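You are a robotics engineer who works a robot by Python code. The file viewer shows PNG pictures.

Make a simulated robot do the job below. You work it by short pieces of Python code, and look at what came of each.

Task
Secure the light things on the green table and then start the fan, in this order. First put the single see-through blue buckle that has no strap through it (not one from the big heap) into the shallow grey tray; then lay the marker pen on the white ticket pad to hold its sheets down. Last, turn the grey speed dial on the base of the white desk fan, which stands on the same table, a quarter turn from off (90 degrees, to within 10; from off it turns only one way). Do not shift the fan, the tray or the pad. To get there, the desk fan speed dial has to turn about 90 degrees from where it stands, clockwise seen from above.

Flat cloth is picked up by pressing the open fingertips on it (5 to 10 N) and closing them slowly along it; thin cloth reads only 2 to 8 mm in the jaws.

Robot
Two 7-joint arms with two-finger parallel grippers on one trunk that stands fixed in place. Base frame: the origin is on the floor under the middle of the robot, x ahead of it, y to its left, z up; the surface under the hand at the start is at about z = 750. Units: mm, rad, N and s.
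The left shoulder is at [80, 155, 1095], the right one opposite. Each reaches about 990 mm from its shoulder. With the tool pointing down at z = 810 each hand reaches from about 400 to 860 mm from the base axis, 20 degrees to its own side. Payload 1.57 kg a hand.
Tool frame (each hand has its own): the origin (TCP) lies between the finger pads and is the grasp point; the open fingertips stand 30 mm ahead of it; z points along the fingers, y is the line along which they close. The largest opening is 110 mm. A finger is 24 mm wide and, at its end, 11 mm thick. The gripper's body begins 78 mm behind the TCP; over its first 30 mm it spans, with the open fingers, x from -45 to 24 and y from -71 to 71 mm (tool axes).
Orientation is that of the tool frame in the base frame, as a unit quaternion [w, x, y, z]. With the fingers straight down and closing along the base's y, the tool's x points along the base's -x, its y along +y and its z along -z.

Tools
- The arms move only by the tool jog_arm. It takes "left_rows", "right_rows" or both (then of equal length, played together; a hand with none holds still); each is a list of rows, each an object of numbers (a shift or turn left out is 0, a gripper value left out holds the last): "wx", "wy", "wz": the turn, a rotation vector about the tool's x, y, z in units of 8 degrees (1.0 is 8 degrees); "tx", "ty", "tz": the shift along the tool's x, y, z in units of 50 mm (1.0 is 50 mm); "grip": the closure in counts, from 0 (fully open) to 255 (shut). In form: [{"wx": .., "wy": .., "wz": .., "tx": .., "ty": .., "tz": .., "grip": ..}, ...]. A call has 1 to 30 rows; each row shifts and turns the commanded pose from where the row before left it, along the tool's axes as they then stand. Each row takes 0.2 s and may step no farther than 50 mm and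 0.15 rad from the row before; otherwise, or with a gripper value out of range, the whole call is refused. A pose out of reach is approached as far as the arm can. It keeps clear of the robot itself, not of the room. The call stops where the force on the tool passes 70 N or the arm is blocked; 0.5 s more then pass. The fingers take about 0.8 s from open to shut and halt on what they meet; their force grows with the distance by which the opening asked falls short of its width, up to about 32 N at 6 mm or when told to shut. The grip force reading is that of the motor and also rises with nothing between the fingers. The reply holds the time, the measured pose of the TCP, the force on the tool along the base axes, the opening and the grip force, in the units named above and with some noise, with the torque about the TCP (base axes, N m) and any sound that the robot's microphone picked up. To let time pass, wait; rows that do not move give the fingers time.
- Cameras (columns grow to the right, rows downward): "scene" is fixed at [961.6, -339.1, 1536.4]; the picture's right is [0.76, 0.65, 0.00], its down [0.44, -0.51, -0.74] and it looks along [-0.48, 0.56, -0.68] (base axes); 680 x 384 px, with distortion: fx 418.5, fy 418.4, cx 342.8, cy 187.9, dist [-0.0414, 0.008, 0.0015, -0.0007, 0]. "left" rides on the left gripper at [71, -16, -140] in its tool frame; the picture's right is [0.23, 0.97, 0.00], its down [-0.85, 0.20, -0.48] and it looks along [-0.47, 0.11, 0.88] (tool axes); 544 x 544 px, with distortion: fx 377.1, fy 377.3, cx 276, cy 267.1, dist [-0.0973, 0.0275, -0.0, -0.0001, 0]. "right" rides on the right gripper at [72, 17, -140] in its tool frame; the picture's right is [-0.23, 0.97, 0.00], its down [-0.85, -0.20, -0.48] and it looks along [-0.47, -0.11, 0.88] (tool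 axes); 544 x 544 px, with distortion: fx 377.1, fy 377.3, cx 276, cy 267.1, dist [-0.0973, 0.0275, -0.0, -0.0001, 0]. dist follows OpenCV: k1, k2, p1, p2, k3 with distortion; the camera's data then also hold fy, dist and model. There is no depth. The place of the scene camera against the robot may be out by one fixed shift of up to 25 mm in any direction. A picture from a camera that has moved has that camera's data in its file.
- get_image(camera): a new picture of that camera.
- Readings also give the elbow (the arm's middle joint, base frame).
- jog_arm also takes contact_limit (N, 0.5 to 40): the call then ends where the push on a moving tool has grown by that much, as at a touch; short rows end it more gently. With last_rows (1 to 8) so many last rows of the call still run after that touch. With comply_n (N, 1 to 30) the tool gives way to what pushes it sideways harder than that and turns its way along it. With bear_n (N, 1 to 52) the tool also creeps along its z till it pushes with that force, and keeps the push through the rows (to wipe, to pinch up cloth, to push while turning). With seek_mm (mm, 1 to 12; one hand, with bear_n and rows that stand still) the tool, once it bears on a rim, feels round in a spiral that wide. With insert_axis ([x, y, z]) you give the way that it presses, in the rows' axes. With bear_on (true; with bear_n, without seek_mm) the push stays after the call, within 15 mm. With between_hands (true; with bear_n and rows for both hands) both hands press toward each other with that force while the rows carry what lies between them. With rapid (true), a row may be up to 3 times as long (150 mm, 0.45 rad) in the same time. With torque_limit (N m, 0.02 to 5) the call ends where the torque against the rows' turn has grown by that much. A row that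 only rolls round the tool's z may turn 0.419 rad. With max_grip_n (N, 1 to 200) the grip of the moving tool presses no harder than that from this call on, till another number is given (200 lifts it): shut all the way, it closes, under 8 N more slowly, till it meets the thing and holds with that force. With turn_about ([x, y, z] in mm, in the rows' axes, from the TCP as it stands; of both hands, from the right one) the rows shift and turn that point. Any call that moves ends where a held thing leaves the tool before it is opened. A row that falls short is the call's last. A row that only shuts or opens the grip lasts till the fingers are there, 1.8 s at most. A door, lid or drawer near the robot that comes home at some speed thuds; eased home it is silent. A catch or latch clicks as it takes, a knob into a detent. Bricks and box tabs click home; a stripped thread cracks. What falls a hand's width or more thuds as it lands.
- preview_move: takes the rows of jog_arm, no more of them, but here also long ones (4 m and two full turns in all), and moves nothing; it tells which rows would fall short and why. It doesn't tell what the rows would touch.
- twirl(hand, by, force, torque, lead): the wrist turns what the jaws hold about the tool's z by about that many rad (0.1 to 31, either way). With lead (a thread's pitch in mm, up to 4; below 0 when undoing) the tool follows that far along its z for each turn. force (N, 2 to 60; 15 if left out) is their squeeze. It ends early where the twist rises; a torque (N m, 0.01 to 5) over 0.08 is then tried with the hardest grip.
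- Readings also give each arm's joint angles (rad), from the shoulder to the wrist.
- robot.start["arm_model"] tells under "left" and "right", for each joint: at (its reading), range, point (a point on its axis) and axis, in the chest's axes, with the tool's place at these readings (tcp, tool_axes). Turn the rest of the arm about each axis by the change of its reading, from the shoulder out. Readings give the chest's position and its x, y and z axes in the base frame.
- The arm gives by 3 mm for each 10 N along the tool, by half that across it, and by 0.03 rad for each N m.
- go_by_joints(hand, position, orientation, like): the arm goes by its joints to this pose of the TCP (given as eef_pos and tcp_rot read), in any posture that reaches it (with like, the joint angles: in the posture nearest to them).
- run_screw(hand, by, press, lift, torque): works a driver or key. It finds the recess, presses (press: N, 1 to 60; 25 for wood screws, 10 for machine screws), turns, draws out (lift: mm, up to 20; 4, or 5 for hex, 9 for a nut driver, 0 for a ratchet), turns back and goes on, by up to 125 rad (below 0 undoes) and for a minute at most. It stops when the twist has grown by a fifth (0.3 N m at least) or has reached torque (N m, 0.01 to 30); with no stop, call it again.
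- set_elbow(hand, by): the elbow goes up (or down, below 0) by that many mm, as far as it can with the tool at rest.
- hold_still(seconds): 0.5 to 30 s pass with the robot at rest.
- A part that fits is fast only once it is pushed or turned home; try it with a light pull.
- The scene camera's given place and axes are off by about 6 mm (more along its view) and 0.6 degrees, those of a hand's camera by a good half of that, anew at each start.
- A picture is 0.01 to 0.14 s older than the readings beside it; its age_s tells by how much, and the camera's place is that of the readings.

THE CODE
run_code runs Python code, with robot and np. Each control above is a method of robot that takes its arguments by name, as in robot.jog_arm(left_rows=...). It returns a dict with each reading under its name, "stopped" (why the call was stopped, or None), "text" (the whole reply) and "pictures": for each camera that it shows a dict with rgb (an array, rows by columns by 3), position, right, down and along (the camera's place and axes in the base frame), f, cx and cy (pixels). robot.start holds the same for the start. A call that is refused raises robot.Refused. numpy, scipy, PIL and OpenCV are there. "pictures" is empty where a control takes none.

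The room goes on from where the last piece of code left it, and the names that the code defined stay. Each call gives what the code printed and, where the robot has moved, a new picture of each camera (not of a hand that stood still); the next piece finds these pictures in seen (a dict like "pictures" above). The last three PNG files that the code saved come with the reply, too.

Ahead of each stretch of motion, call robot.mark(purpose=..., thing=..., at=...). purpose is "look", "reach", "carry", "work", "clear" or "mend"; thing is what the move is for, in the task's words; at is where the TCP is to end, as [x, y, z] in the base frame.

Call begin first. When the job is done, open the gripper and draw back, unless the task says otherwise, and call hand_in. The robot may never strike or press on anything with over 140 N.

Request:
begin()

```text
The code runs in /workdir/runs/start0.
time: 0.0
left_eef_pos: [375.4, 348.4, 1144.0]
left_tcp_rot: [-0.001, 0.0, 1.0, 0.0]
left_contact_force: [-0.7, 0.5, 0.2]
left_torque: [0.02, 0.02, 0.02]
left_gripper_width: 109.9
left_grip_force: 0.1
left_joint angles: [0.447, -0.138, -0.01, 2.03, -0.155, 1.182, -0.401]
left_elbow: [65.3, 210.3, 1483.8]
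right_eef_pos: [513.1, 9.1, 1133.2]
right_tcp_rot: [-0.001, -0.001, 1.0, 0.0]
right_contact_force: [0.0, 0.1, 0.5]
right_torque: [0.01, 0.04, -0.02]
right_gripper_width: 110.3
right_grip_force: 0.1
right_joint angles: [-0.449, 0.281, 0.002, 1.731, -0.155, 1.203, 0.51]
right_elbow: [212.4, -150.2, 1465.2]
chest position: [81.2, 0.3, 1094.9]
chest axes: [[1.0, 0.0, -0.0024], [0.0, 1.0, -0.0007], [0.0024, 0.0007, 1.0]]
at 0 s; pictures: scene, right, left
```

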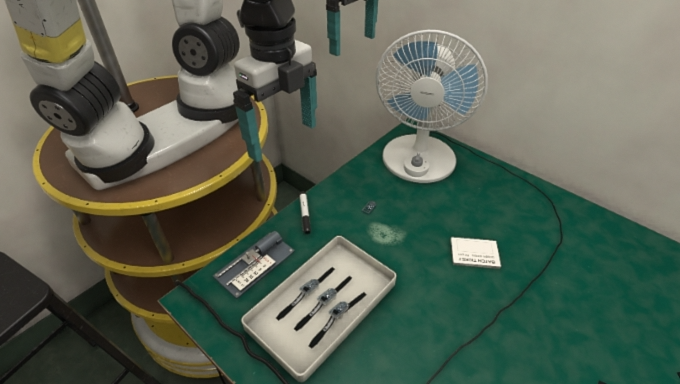

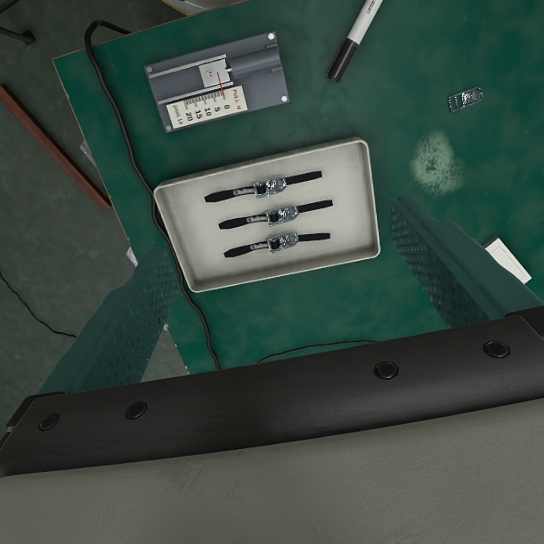

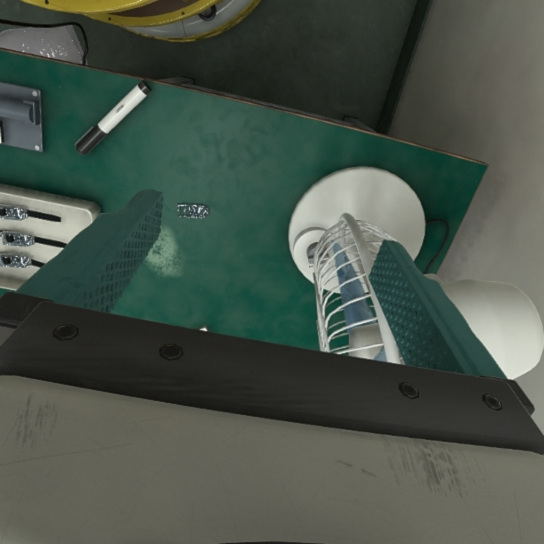

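```python
import cv2, json
from PIL import Image
from scipy.spatial.transform import Rotation as R
S=robot.start
print(S.keys())
for k,p in S['pictures'].items():
    print(k,{a:(b if a!='rgb' else b.shape) for a,b in p.items()})
print(S['arm_model'])
def crop(p,x0,y0,x1,y1,s,name):
    im=p['rgb'][y0:y1,x0:x1]
    im=cv2.resize(np.ascontiguousarray(im),None,fx=s,fy=s,interpolation=cv2.INTER_CUBIC)
    Image.fromarray(im).save(name)
P0=S['pictures']
crop(P0['scene'],340,20,520,280,4,'a.png')
crop(P0['left'],140,140,480,380,3,'b.png')
crop(P0['right'],300,0,544,300,3,'c.png')
```

```text
dict_keys(['stopped', 'text', 'time', 'left_eef_pos', 'left_tcp_rot', 'left_contact_force', 'left_torque', 'left_gripper_width', 'left_grip_force', 'left_joint angles', 'left_elbow', 'right_eef_pos', 'right_tcp_rot', 'right_contact_force', 'right_torque', 'right_gripper_width', 'right_grip_force', 'right_joint angles', 'right_elbow', 'chest position', 'chest axes', 'pictures', 'arm_model'])
scene {'position': array([ 961.6, -339.1, 1536.4]), 'right': array([0.7574, 0.653 , 0.    ]), 'down': array([ 0.4422, -0.513 , -0.7357]), 'along': array([-0.4804,  0.5573, -0.6773]), 'f': 418.5, 'cx': 342.8, 'cy': 187.9, 'fy': 418.4, 'dist': array([-0.0414,  0.008 ,  0.0015, -0.0007,  0.    ]), 'model': 'radial', 'age_s': 0.133, 'rgb': (384, 680, 3)}
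right {'position': array([ 442.4,   27.3, 1271.1]), 'right': array([ 2.273e-01,  9.739e-01, -4.000e-04]), 'down': array([ 0.8548, -0.1993,  0.4792]), 'along': array([ 0.4665, -0.1094, -0.8777]), 'f': 377.1, 'cx': 276.0, 'cy': 267.1, 'fy': 377.3, 'dist': array([-0.0973,  0.0275, -0.    , -0.0001,  0.    ]), 'model': 'radial', 'age_s': 0.121, 'rgb': (544, 544, 3)}
left {'position': array([ 304.6,  333.7, 1283.4]), 'right': array([-2.244e-01,  9.744e-01,  1.000e-04]), 'down': array([0.8565, 0.1972, 0.477 ]), 'along': array([ 0.4648,  0.1072, -0.8789]), 'f': 377.1, 'cx': 276.0, 'cy': 267.1, 'fy': 377.3, 'dist': array([-0.0973,  0.0275, -0.    , -0.0001,  0.    ]), 'model': 'radial', 'age_s': 0.117, 'rgb': (544, 544, 3)}
{'left': {'at': [0.44593, -0.13771, -0.00995, 2.03017, -0.15603, 1.18124, -0.40143], 'range': [[-2.25147, 2.25147], [-1.46608, 2.05949], [-2.56563, 2.56563], [0.03491, 2.56563], [-2.86234, 2.86234], [-2.00713, 2.00713], [-3.00197, 3.00197]], 'point': [[-2.3, 130.5, -147.7], [-2.6, 154.3, 0.4], [-17.4, 165.9, 116.5], [-17.8, 210.4, 390.2], [87.9, 261.8, 383.6], [289.7, 347.4, 294.6], [289.9, 347.4, 224.6]], 'axis': [[-0.0023, 0.1587, 0.9873], [-0.431, 0.8908, -0.1442], [0.1261, -0.0987, -0.9871], [-0.4398, 0.8863, -0.1449], [-0.8529, -0.3617, 0.3763], [-0.3907, 0.9205, -0.0008], [-0.0037, -0.0007, 1.0]], 'slides': [False, False, False, False, False, False, False], 'tcp': [290.6, 347.5, 51.6], 'tool_axes': [[-1.0, 0.0, -0.0037], [0.0, 1.0, 0.0007], [0.0037, 0.0007, -1.0]]}, 'right': {'at': [-0.44768, 0.2817, 0.00122, 1.73067, -0.15551, 1.20201, 0.51033], 'range': [[-2.25147, 2.25147], [-1.46608, 2.05949], [-2.56563, 2.56563], [0.03491, 2.56563], [-2.86234, 2.86234], [-2.00713, 2.00713], [-3.00197, 3.00197]], 'point': [[-2.3, -131.7, -147.9], [-2.6, -155.7, 0.2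], [26.6, -159.8, 114.1], [128.2, -151.8, 371.9], [233.7, -99.6, 367.8], [426.5, 8.2, 283.3], [426.7, 8.2, 213.3]], 'axis': [[0.0023, 0.16, -0.9871], [-0.4332, 0.8898, 0.1432], [0.2484, -0.0348, 0.968], [-0.4343, 0.8893, 0.1434], [0.8153, 0.4558, -0.3572], [-0.4884, 0.8726, -0.0013], [0.0038, 0.0006, -1.0]], 'slides': [False, False, False, False, False, False, False], 'tcp': [427.4, 8.3, 40.3], 'tool_axes': [[-1.0, 0.0, -0.0038], [0.0, 1.0, 0.0006], [0.0038, 0.0006, -1.0]]}}
at 0 s; pictures: a.png, b.png, c.png
```

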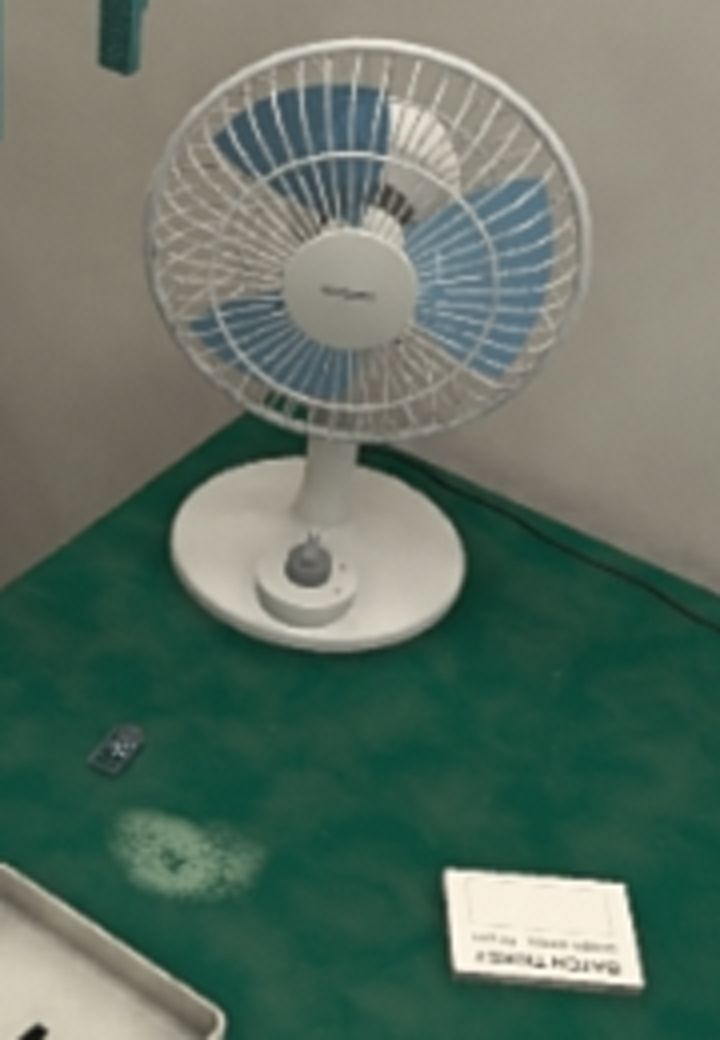

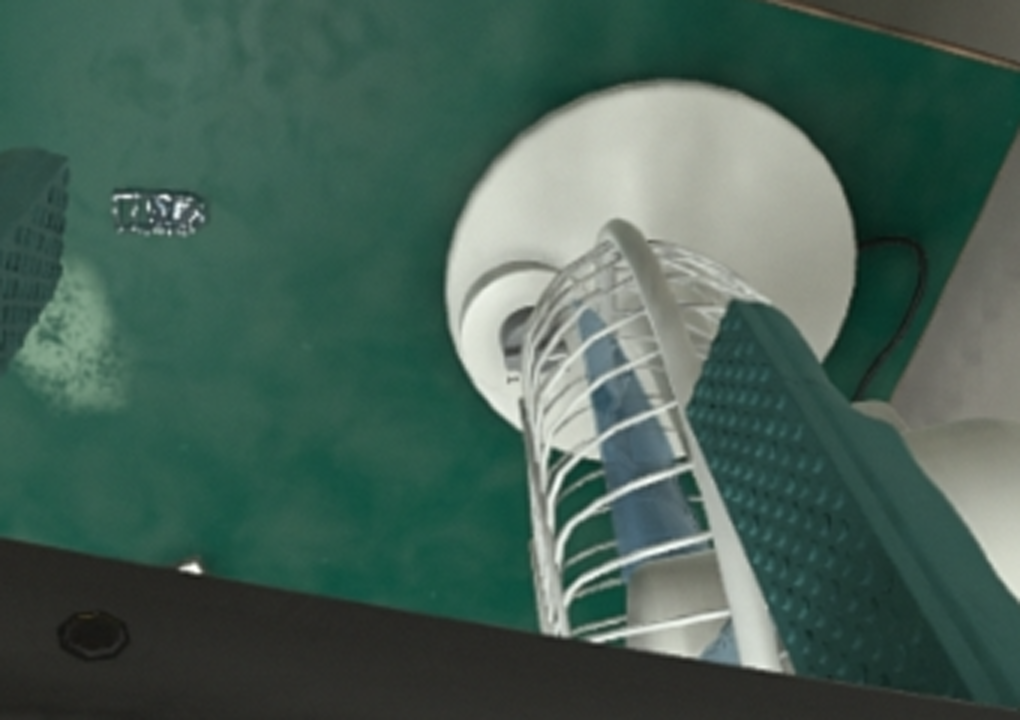

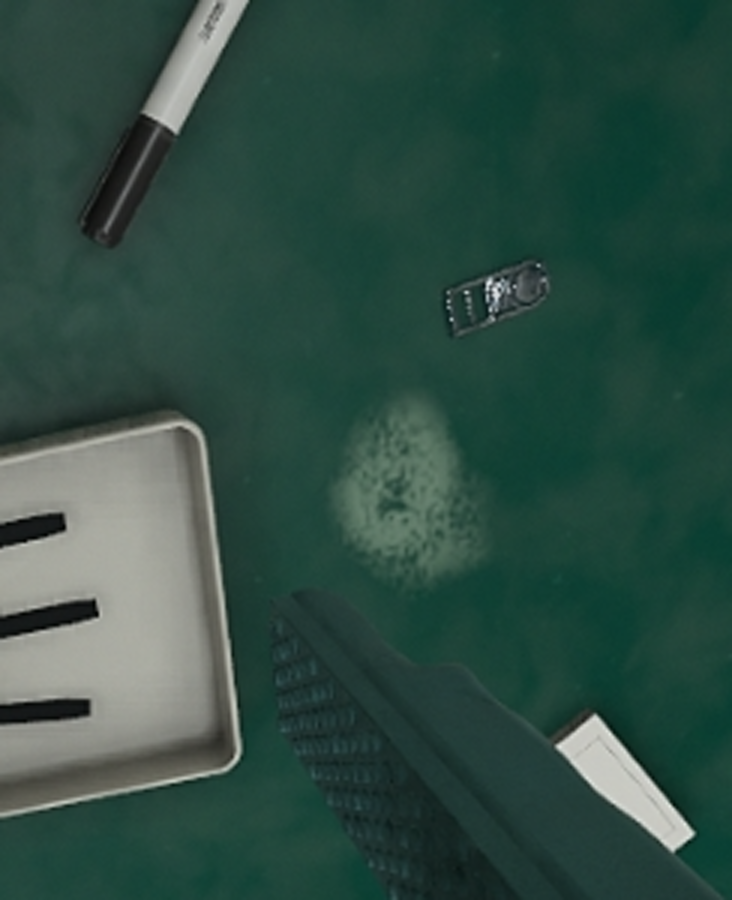

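```python
def K(p): return np.array([[p['f'],0,p['cx']],[0,p['fy'],p['cy']],[0,0,1.]])
def Rc(p): return np.array([p['right'],p['down'],p['along']]).T
def ray(p,u,v):
    n=cv2.undistortPointsIter(np.array([[[u,v]]],float),K(p),np.array(p['dist'],float),None,None,(3,50,1e-9))[0,0]
    d=Rc(p)@np.array([n[0],n[1],1.]); return np.array(p['position'],float),d/np.linalg.norm(d)
def onz(p,u,v,z):
    o,d=ray(p,u,v); return o+d*(z-o[2])/d[2]
def proj(p,X):
    X=np.atleast_2d(np.array(X,float)); c=(X-p['position'])@Rc(p)
    return cv2.projectPoints(c,np.zeros(3),np.zeros(3),K(p),np.array(p['dist'],float))[0][:,0]
def tri(obs):
    A=np.zeros((3,3));b=np.zeros(3);rs=[ray(*o) for o in obs]
    for o,d in rs:
        M=np.eye(3)-np.outer(d,d);A+=M;b+=M@o
    X=np.linalg.solve(A,b)
    return X.round(1),[round(float(np.linalg.norm(np.cross(X-o,d))),1) for o,d in rs]
np.set_printoptions(suppress=True,precision=3,linewidth=150)
sc,l,r=P0['scene'],P0['left'],P0['right']
print('buckle',tri([(sc,369,207.3),(l,193,210.7),(r,465.5,98.7)]),tri([(l,193,210.7),(r,465.5,98.7)]))
for p,u,v in [(sc,369,207.3),(l,193,210.7),(r,465.5,98.7)]: print(onz(p,u,v,753))
print('cap end',tri([(l,79,150),(r,333.5,78.5)]),tri([(sc,307,232),(l,79,150),(r,333.5,78.5)]))
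crop(sc,280,170,400,260,8,'a.png')
crop(l,50,60,230,240,6,'b.png')
crop(sc,370,120,470,195,10,'c.png')
```

```text
buckle (array([521.2, 260.2, 775.1]), [12.3, 9.8, 11.4]) (array([525.9, 257.9, 751.2]), [5.4, 5.4])
[507.396 293.429 753.   ]
[519.735 256.483 753.   ]
[530.727 259.722 753.   ]
cap end (array([466.5,  91.2, 761.8]), [5.0, 5.0]) (array([464. ,  98.1, 782.9]), [8.3, 8.3, 9.7])
at 0 s; pictures: a.png, b.png, c.png
```

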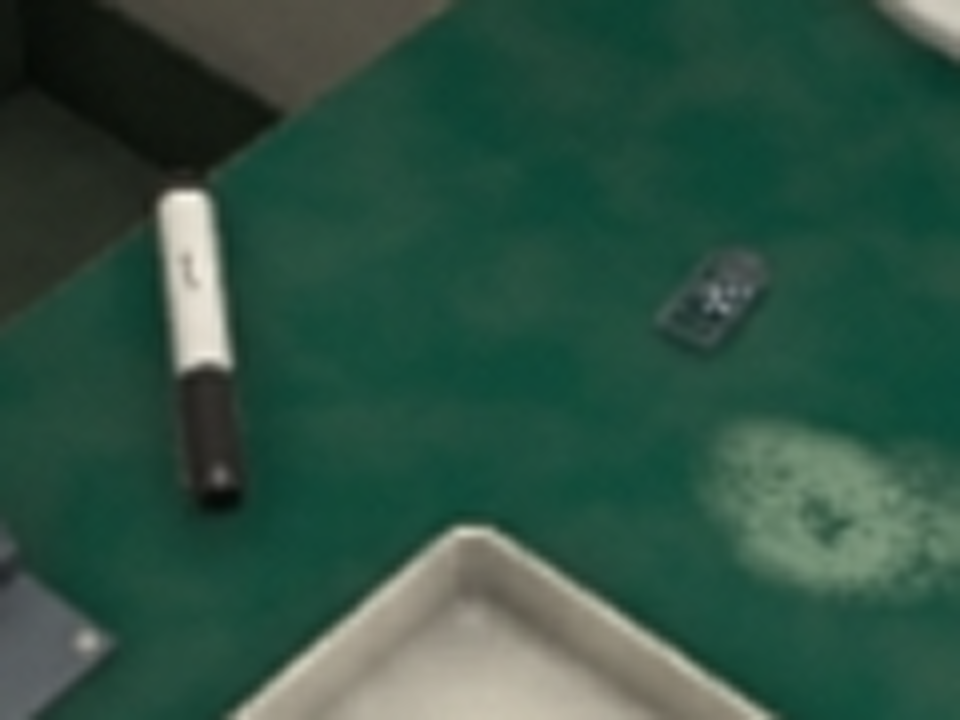

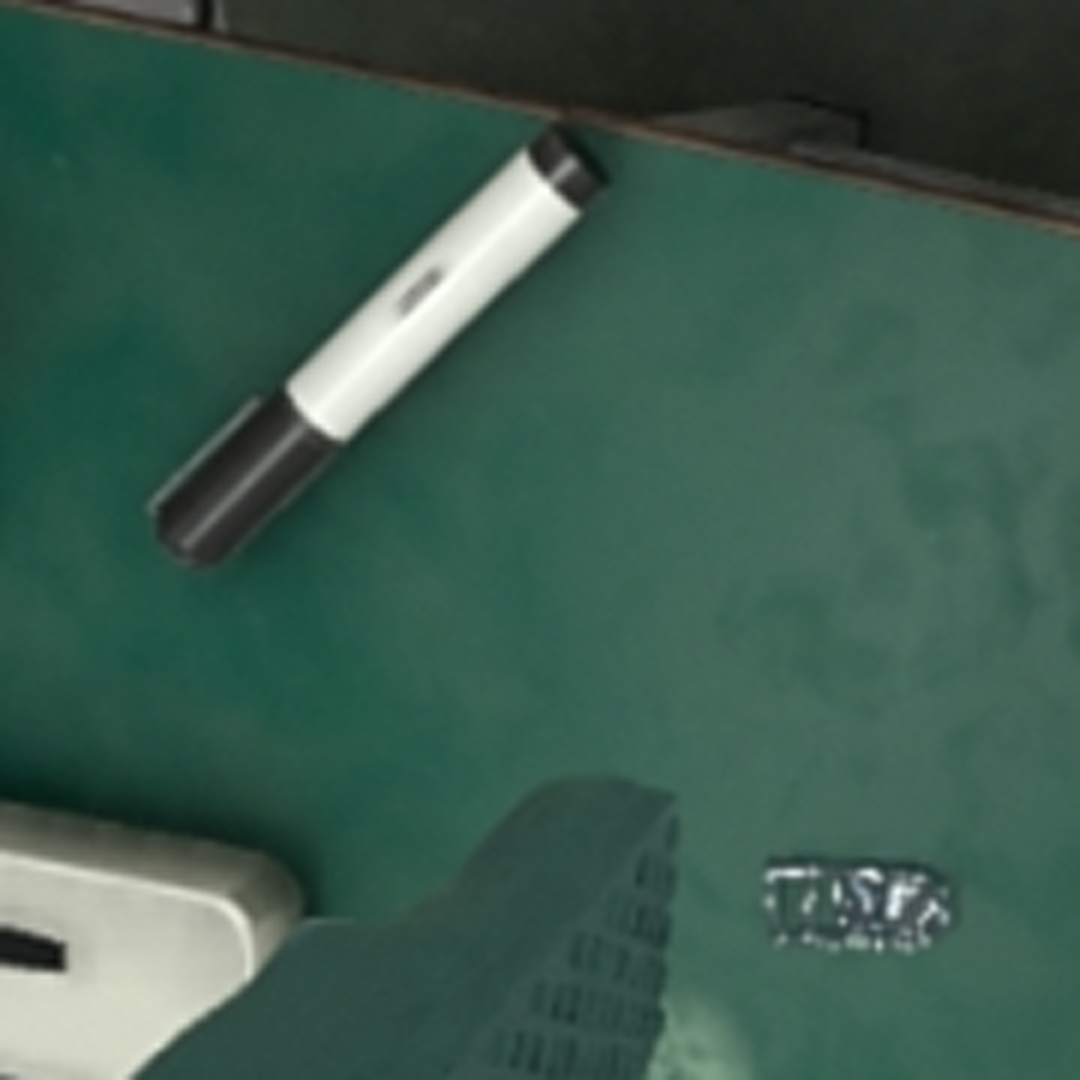

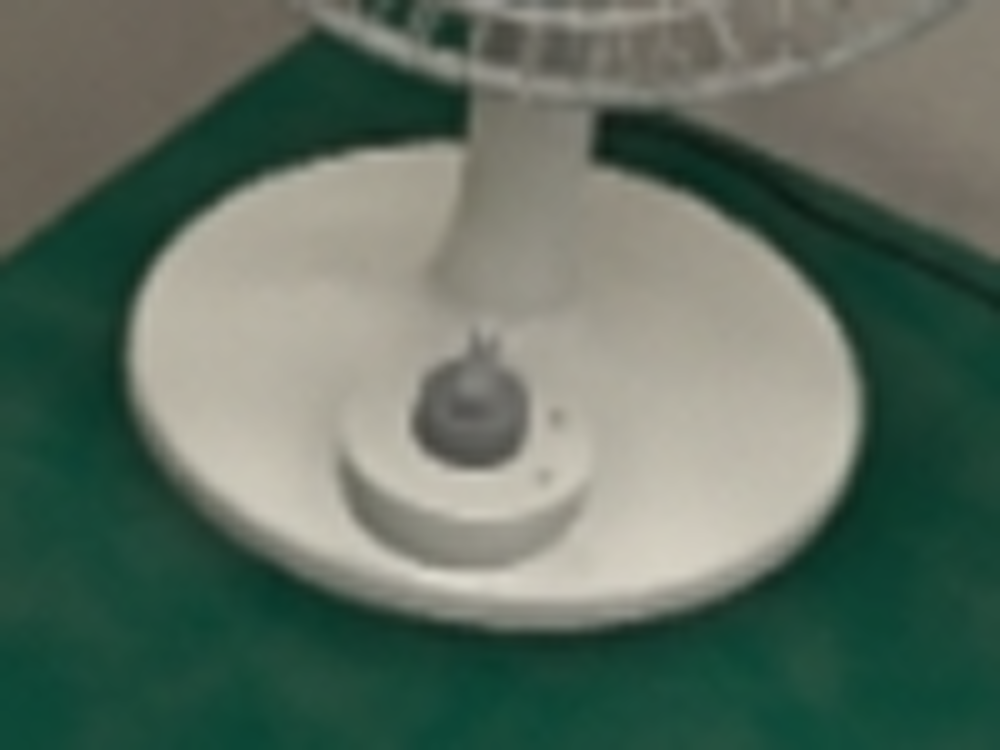

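```python
def ortho(p,x0,x1,y0,y1,z,s,name=None,grid=50):
    # picture: up = +x, left = +y
    xs=x1-np.arange(int((x1-x0)*s))/s; ys=y1-np.arange(int((y1-y0)*s))/s
    X,Y=np.meshgrid(xs,ys,indexing='ij')
    W=np.stack([X.ravel(),Y.ravel(),np.full(X.size,z)],1)
    c=(W-p['position'])@Rc(p); x=c[:,0]/c[:,2]; y=c[:,1]/c[:,2]; r2=x*x+y*y; k1,k2,p1,p2,k3=p['dist']
    f=1+k1*r2+k2*r2*r2
    u=p['f']*(x*f+2*p1*x*y+p2*(r2+2*x*x))+p['cx']; v=p['fy']*(y*f+p1*(r2+2*y*y)+2*p2*x*y)+p['cy']
    u[c[:,2]<=0]=-10
    im=cv2.remap(np.ascontiguousarray(p['rgb']),u.reshape(X.shape).astype('f4'),v.reshape(X.shape).astype('f4'),cv2.INTER_CUBIC)
    if grid:
        ov=im.copy()
        for gx in range(int(np.ceil(x0/grid))*grid,int(x1)+1,grid):
            q=int(round((x1-gx)*s));cv2.line(ov,(0,q),(im.shape[1],q),(255,255,0),1)
        for gy in range(int(np.ceil(y0/grid))*grid,int(y1)+1,grid):
            q=int(round((y1-gy)*s));cv2.line(ov,(q,0),(q,im.shape[0]),(255,255,0),1)
        im=cv2.addWeighted(im,.75,ov,.25,0)
        for gx in range(int(np.ceil(x0/grid))*grid,int(x1)+1,grid):
            cv2.putText(im,str(gx),(2,int((x1-gx)*s)-2),0,.4,(255,255,0),1)
        for gy in range(int(np.ceil(y0/grid))*grid,int(y1)+1,grid):
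            cv2.putText(im,str(gy),(int((y1-gy)*s)+2,12),0,.4,(255,255,0),1)
    if name: Image.fromarray(im).save(name)
    return im
def avg(cam,n=6):
    ps=[robot.get_image(camera=cam)['pictures'][cam] for i in range(n)]
    p=dict(ps[-1]); p['rgb']=np.mean([q['rgb'] for q in ps],0).round().astype('u1')
    for k in ['position','right','down','along']: p[k]=np.mean([q[k] for q in ps],0)
    return p
sc,l,r=avg('scene'),avg('left'),avg('right')
ortho(sc,300,900,-250,650,750,1.2,'a.png');ortho(l,300,900,-250,650,750,1.2,'b.png');ortho(r,300,900,-250,650,750,1.2,'c.png')
print(l['position'],r['position'])
```

```text
[ 304.6  333.7 1283.4] [ 442.4   27.3 1271.1]
at 0 s; pictures: a.png, b.png, c.png
```

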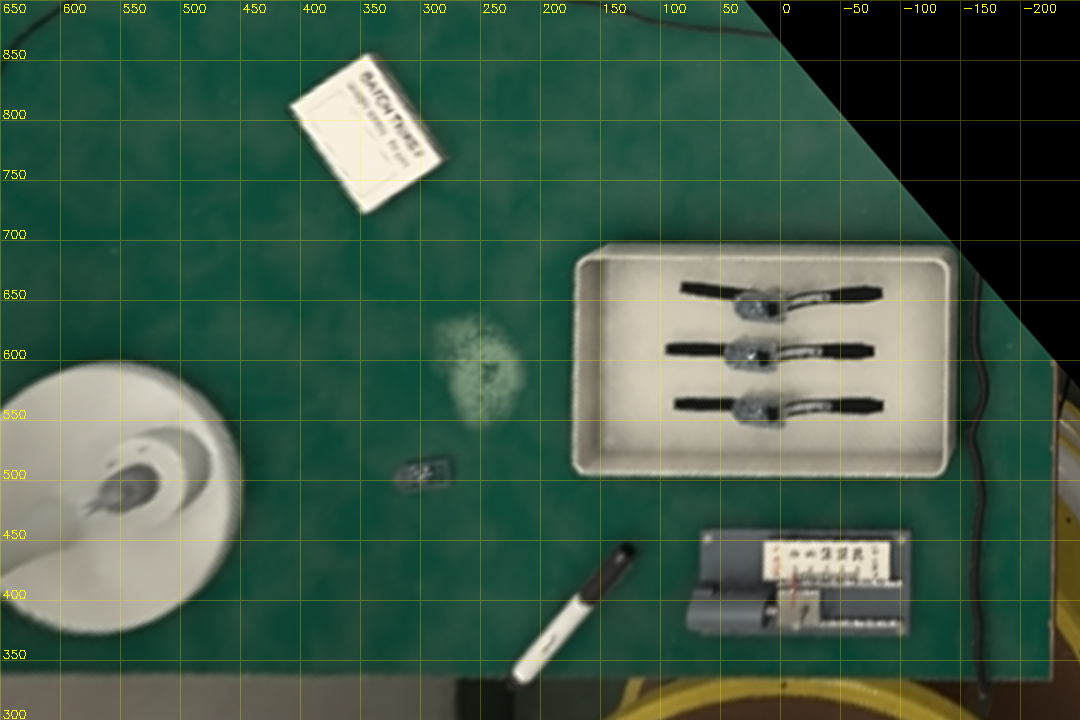

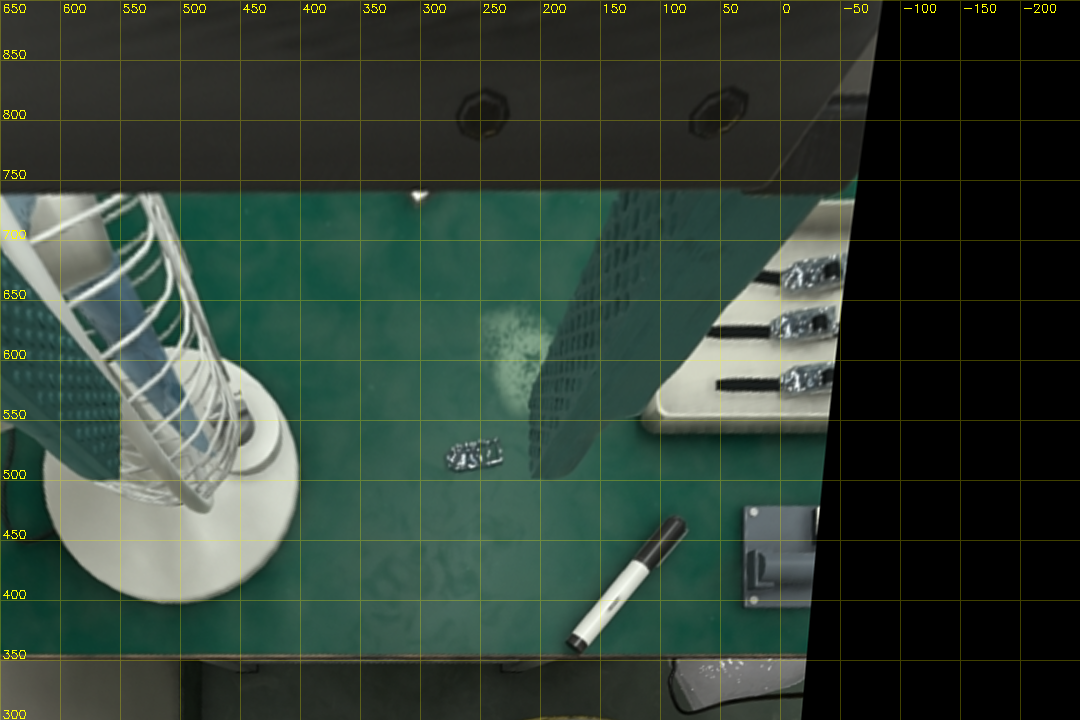

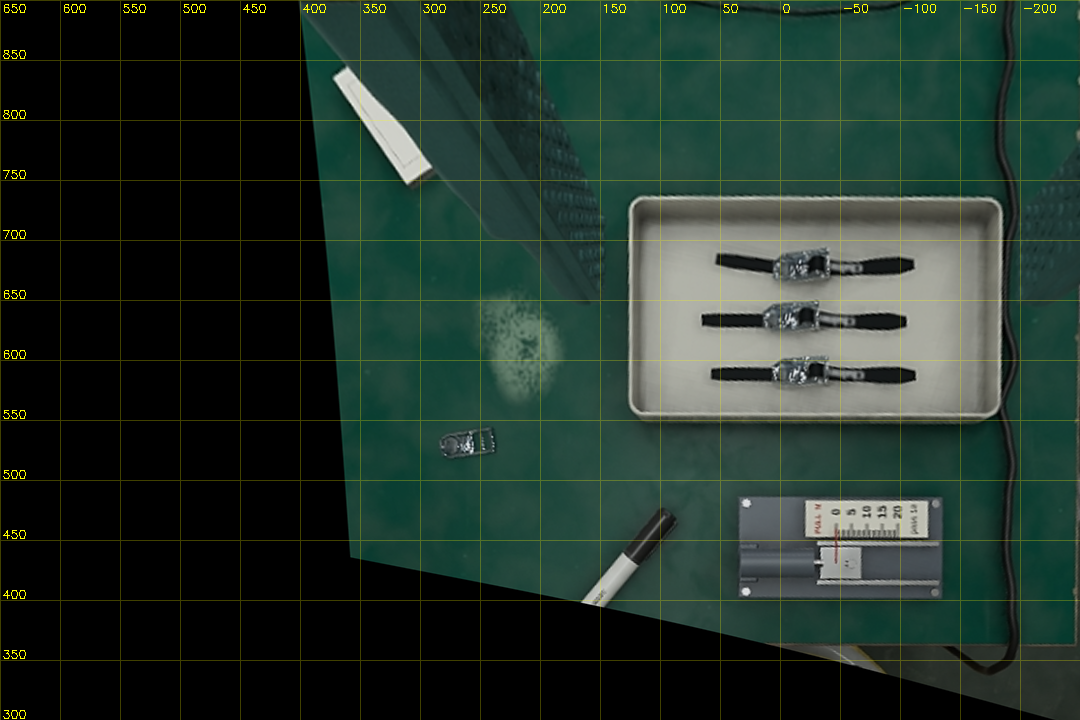

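```python
def gcrop(p,x0,y0,x1,y1,s,name,pts=None,step=10,lines=None):
    im=cv2.resize(np.ascontiguousarray(p['rgb'][y0:y1,x0:x1]),None,fx=s,fy=s,interpolation=cv2.INTER_CUBIC)
    f=lambda u,v:(int(round((u-x0+.5)*s-.5)),int(round((v-y0+.5)*s-.5)))
    for u in range((x0//step+1)*step,x1,step):
        a=f(u,0)[0];cv2.line(im,(a,0),(a,6),(255,255,0),1);cv2.putText(im,str(u),(a-10,18),0,.35,(255,255,0),1)
    for v in range((y0//step+1)*step,y1,step):
        a=f(0,v)[1];cv2.line(im,(0,a),(6,a),(255,255,0),1);cv2.putText(im,str(v),(8,a+4),0,.35,(255,255,0),1)
    if pts is not None:
        for u,v in proj(p,pts):
            if abs(u)<5000 and abs(v)<5000: cv2.circle(im,f(u,v),1,(255,0,0),-1)
    if name: Image.fromarray(im).save(name)
    return im
def Rq(q): return R.from_quat([q[1],q[2],q[3],q[0]]).as_matrix()
def tips(st,h):
    w=st[h+'_gripper_width']/2
    T=np.array([[x,s*y,30] for x in(-12,12) for y in (w,w+11) for s in(-1,1)])
    return T@Rq(st[h+'_tcp_rot']).T+st[h+'_eef_pos']
gcrop(sc,225,0,395,175,6,'a.png',np.vstack([tips(S,'left'),tips(S,'right')]))
gcrop(l,100,150,480,380,3,'b.png',tips(S,'left'),20)
gcrop(r,100,150,480,380,3,'c.png',tips(S,'right'),20)
```

```text
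at 0 s; pictures: a.png, b.png, c.png
```

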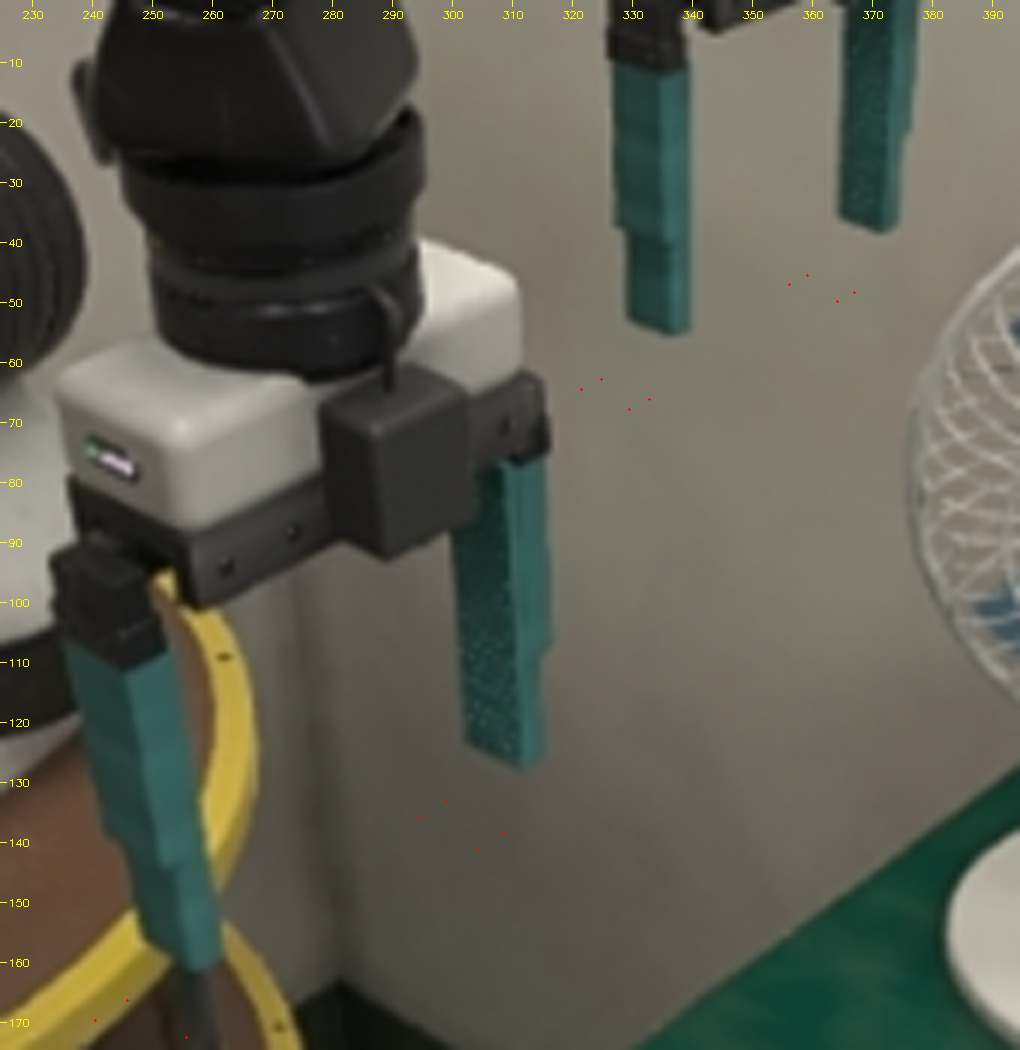

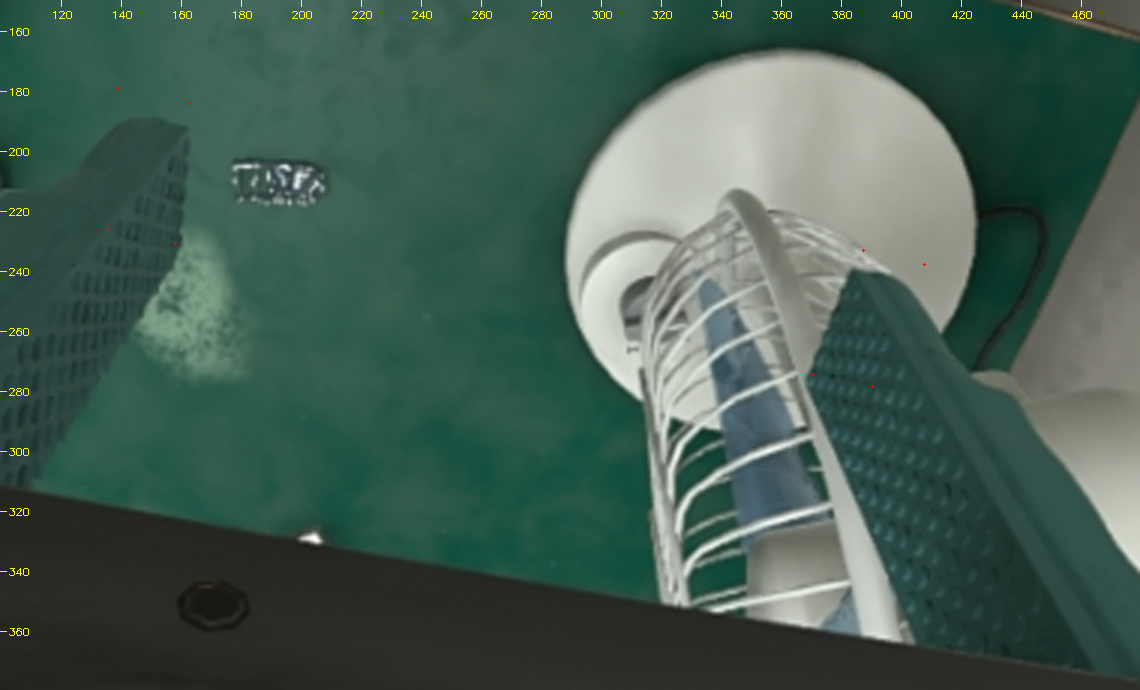

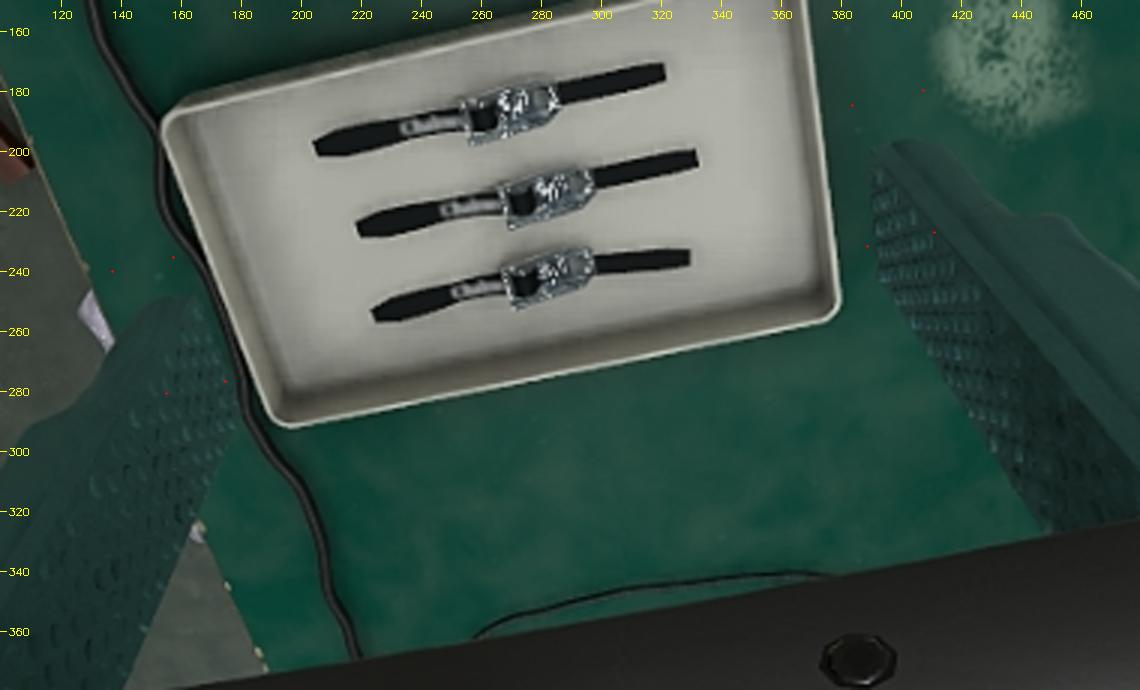

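```python
gcrop(sc,150,220,410,384,4,'a.png')
gcrop(l,0,60,220,300,5,'b.png')
gcrop(r,40,0,400,300,3,'c.png',None,20)
def blob(p,u,v,rad=3,sign=1):
    g=p['rgb'].astype(float).mean(2)*sign
    for i in range(3):
        x0,y0=int(round(u)),int(round(v));w=g[y0-rad:y0+rad+1,x0-rad:x0+rad+1];w=np.clip(w-(np.median(w)+.3*(w.max()-np.median(w))),0,None)
        Y,X=np.mgrid[-rad:rad+1,-rad:rad+1];u=x0+(w*X).sum()/w.sum();v=y0+(w*Y).sum()/w.sum()
    return round(u,2),round(v,2)
for nm,p,pts in [('sc',sc,[(451,61),(451,-101),(375,-101)]),('l',l,[(473,22),(400,22)]),('r',r,[(481,28),(407,28),(481,-129),(407,-129)])]:
    for x,y in pts: print(nm,x,y,blob(p,*proj(p,[x,y,750])[0],rad=4 if nm!='sc' else 2))
```

```text
sc 451 61 (np.float64(290.41), np.float64(249.66))
sc 451 -101 (np.float64(236.67), np.float64(293.46))
sc 375 -101 (np.float64(219.86), np.float64(273.75))
l 473 22 (np.float64(36.63), np.float64(147.33))
l 400 22 (np.float64(34.31), np.float64(93.01))
r 481 28 (np.float64(283.79), np.float64(98.28))
r 407 28 (np.float64(270.69), np.float64(35.91))
r 481 -129 (np.float64(174.01), np.float64(124.15))
r 407 -129 (np.float64(148.99), np.float64(69.08))
at 0 s; pictures: a.png, b.png, c.png
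```

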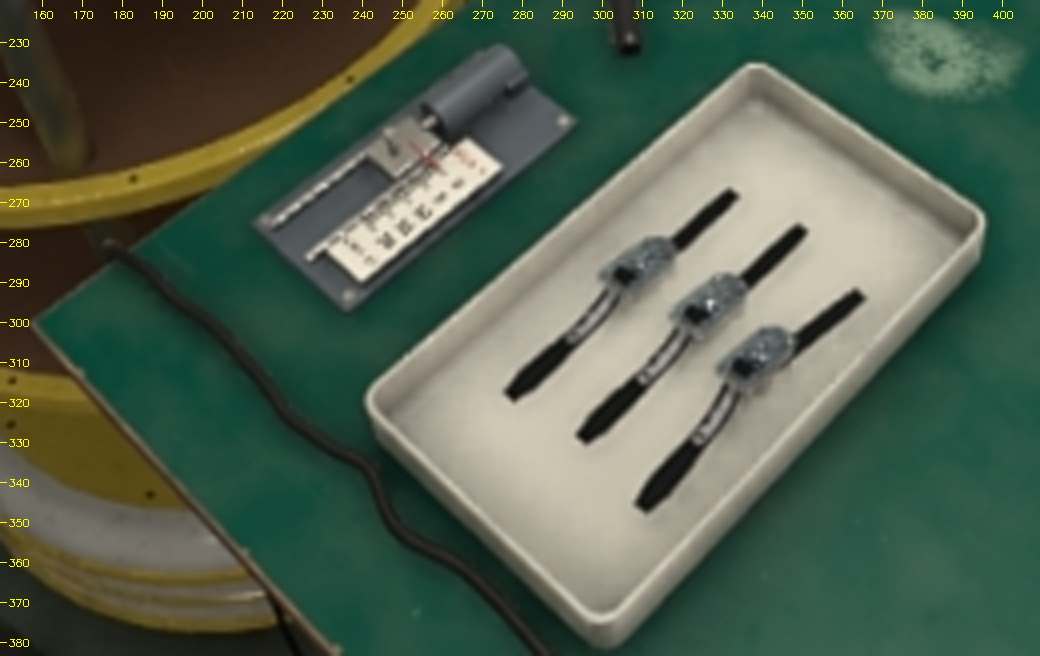

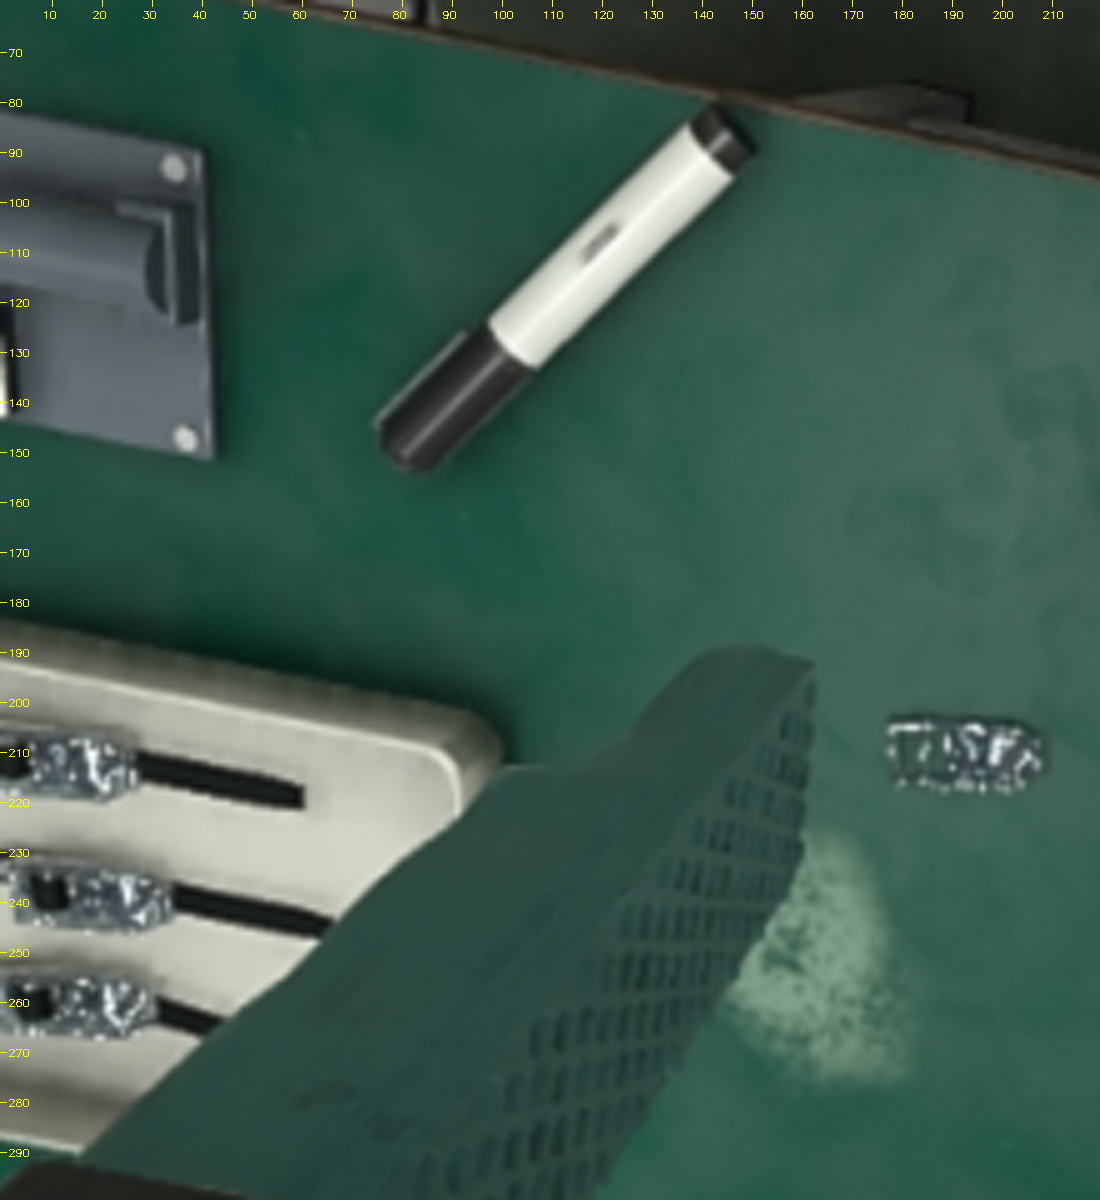

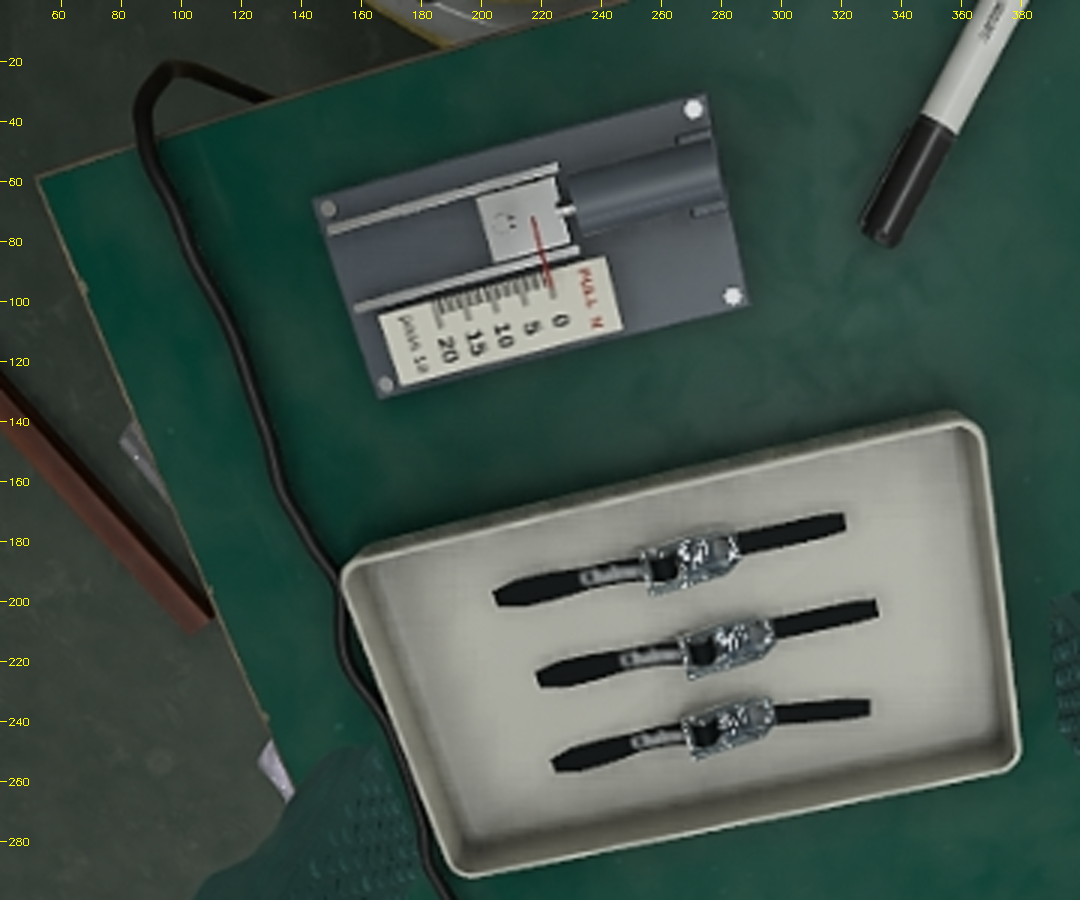

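```python
from scipy.optimize import least_squares
for p,n in((sc,'scene'),(l,'left'),(r,'right')): p['cam']=n
CAL={n:np.zeros(6) for n in('scene','left','right')}
def cor(p,c=None):
    c=CAL[p['cam']] if c is None else c
    q=dict(p);M=Rc(p);U,_,Vt=np.linalg.svd(M);M=U@Vt
    q['position']=p['position']+M@c[:3];M=M@R.from_rotvec(c[3:]).as_matrix()
    q['right'],q['down'],q['along']=M.T;return q
OBS={'A':[(sc,290.4,249.7),(l,36.6,147.3),(r,283.8,98.3)],'B':[(l,34.3,93),(r,270.7,35.9)],
'C':[(sc,236.7,293.5),(r,168,127.7)],'D':[(sc,216.1,274.6),(r,149,69.1)],'tc':[(sc,157.8,300.2),(r,51.7,58.7)],
's1':[(sc,333,267.5),(l,60.5,219.3),(r,321.3,173.3)],'s2':[(sc,350.2,276.4),(r,332.2,202.2)],'s3':[(sc,364.8,292.7),(r,329.5,235.3)],
's1m':[(sc,276.5,318.7),(r,204.5,199)],'s3m':[(sc,309.4,346.4),(r,224.2,255)],
'buckle':[(sc,368.8,207.3),(l,192.6,210.5),(r,465.5,99)],'pad1':[(sc,450.6,236.9),(l,204,325.5),(r,498.7,237.3)],'pad2':[(sc,496.1,240.6),(r,531,277.3)],
'tc2':[(l,488,164),(sc,403,122)]}
def tp(st,h,x): return Rq(st[h+'_tcp_rot'])@np.array(x,float)+st[h+'_eef_pos']
KN=[(sc,258,161.3,tp(S,'right',[-10,-65,30])),(sc,311.8,128.1,tp(S,'right',[-10,55,30])),(sc,336.6,55.6,tp(S,'left',[-10,-65,30])),(sc,371.3,38.4,tp(S,'left',[-10,55,30]))]
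ZP={'tc':(750,3),'tc2':(750,3),'buckle':(754,4)}
def BA():
    names=list(OBS);X0=np.array([tri([(cor(p),u,v) for p,u,v in OBS[n]])[0] for n in names])
    cams=['scene','left','right']
    def res(x):
        C={n:x[6*i:6*i+6]*[1,1,1,.001,.001,.001] for i,n in enumerate(cams)};X=x[18:].reshape(-1,3);o=[];cache={}
        def g(p):
            if id(p) not in cache: cache[id(p)]=cor(p,C[p['cam']])
            return cache[id(p)]
        for n,Xn in zip(names,X):
            for p,u,v in OBS[n]: o+=list((proj(g(p),Xn)[0]-[u,v])/.7)
            if n in ZP:o.append((Xn[2]-ZP[n][0])/ZP[n][1])
        for p,u,v,Xn in KN:o+=list((proj(g(p),Xn)[0]-[u,v])/1.)
        o+=list(x[:3]/15)+list(x[3:6]/8)
        for i in(6,12):o+=list(x[i:i+3]/3)+list(x[i+3:i+6]/5)
        return np.array(o)
    s=least_squares(res,np.r_[np.zeros(18),X0.ravel()],loss='soft_l1',f_scale=2)
    for i,n in enumerate(cams):CAL[n]=s.x[6*i:6*i+6]*[1,1,1,.001,.001,.001];print(n,s.x[6*i:6*i+6])
    PT=dict(zip(names,s.x[18:].reshape(-1,3)))
    for n in names:print(n,PT[n].round(1),[float(np.linalg.norm(proj(cor(p),PT[n])[0]-[u,v]).round(1)) for p,u,v in OBS[n]])
    print([(proj(cor(p),Xn)[0]-[u,v]).round(1) for p,u,v,Xn in KN])
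    return PT
PT=BA()
gcrop(sc,365,20,500,190,6,'a.png')
gcrop(l,270,150,544,400,4,'b.png',None,20)
gcrop(sc,440,225,510,280,12,'c.png')
```

```text
scene [-16.93   20.929  11.754  -0.564   2.983  -5.451]
left [-0.128 -1.018 -1.569 -2.862 -2.499 -3.323]
right [-2.172 -6.743 -0.931  6.326 -1.07  -1.658]
A [470.3  27.6 764.8] [0.2, 0.3, 0.4]
B [398.6  27.8 765.2] [0.0, 0.0]
C [ 469.5 -125.9  762.9] [0.1, 0.1]
D [ 397.8 -125.2  762.4] [0.0, 0.0]
tc [ 353.5 -243.4  753.7] [0.4, 0.3]
s1 [575.1  56.5 761.1] [0.2, 0.6, 0.4]
s2 [618.5  64.  760.4] [0.2, 0.1]
s3 [667.8  52.1 760.5] [0.0, 0.0]
s1m [ 573.4 -109.8  760.2] [0.2, 0.1]
s3m [ 663.5 -108.1  760.7] [0.5, 0.4]
buckle [518.9 254.9 758.9] [0.5, 0.3, 0.4]
pad1 [725.3 301.6 763. ] [0.6, 1.8, 0.7]
pad2 [812.9 362.  761.3] [1.0, 0.6]
tc2 [352.  657.8 748.2] [0.6, 2.3]
[array([-0. , -0.7]), array([-0.3, -0.6]), array([-0.4,  0.3]), array([-0.8,  0.5])]
at 0 s; pictures: a.png, b.png, c.png
```

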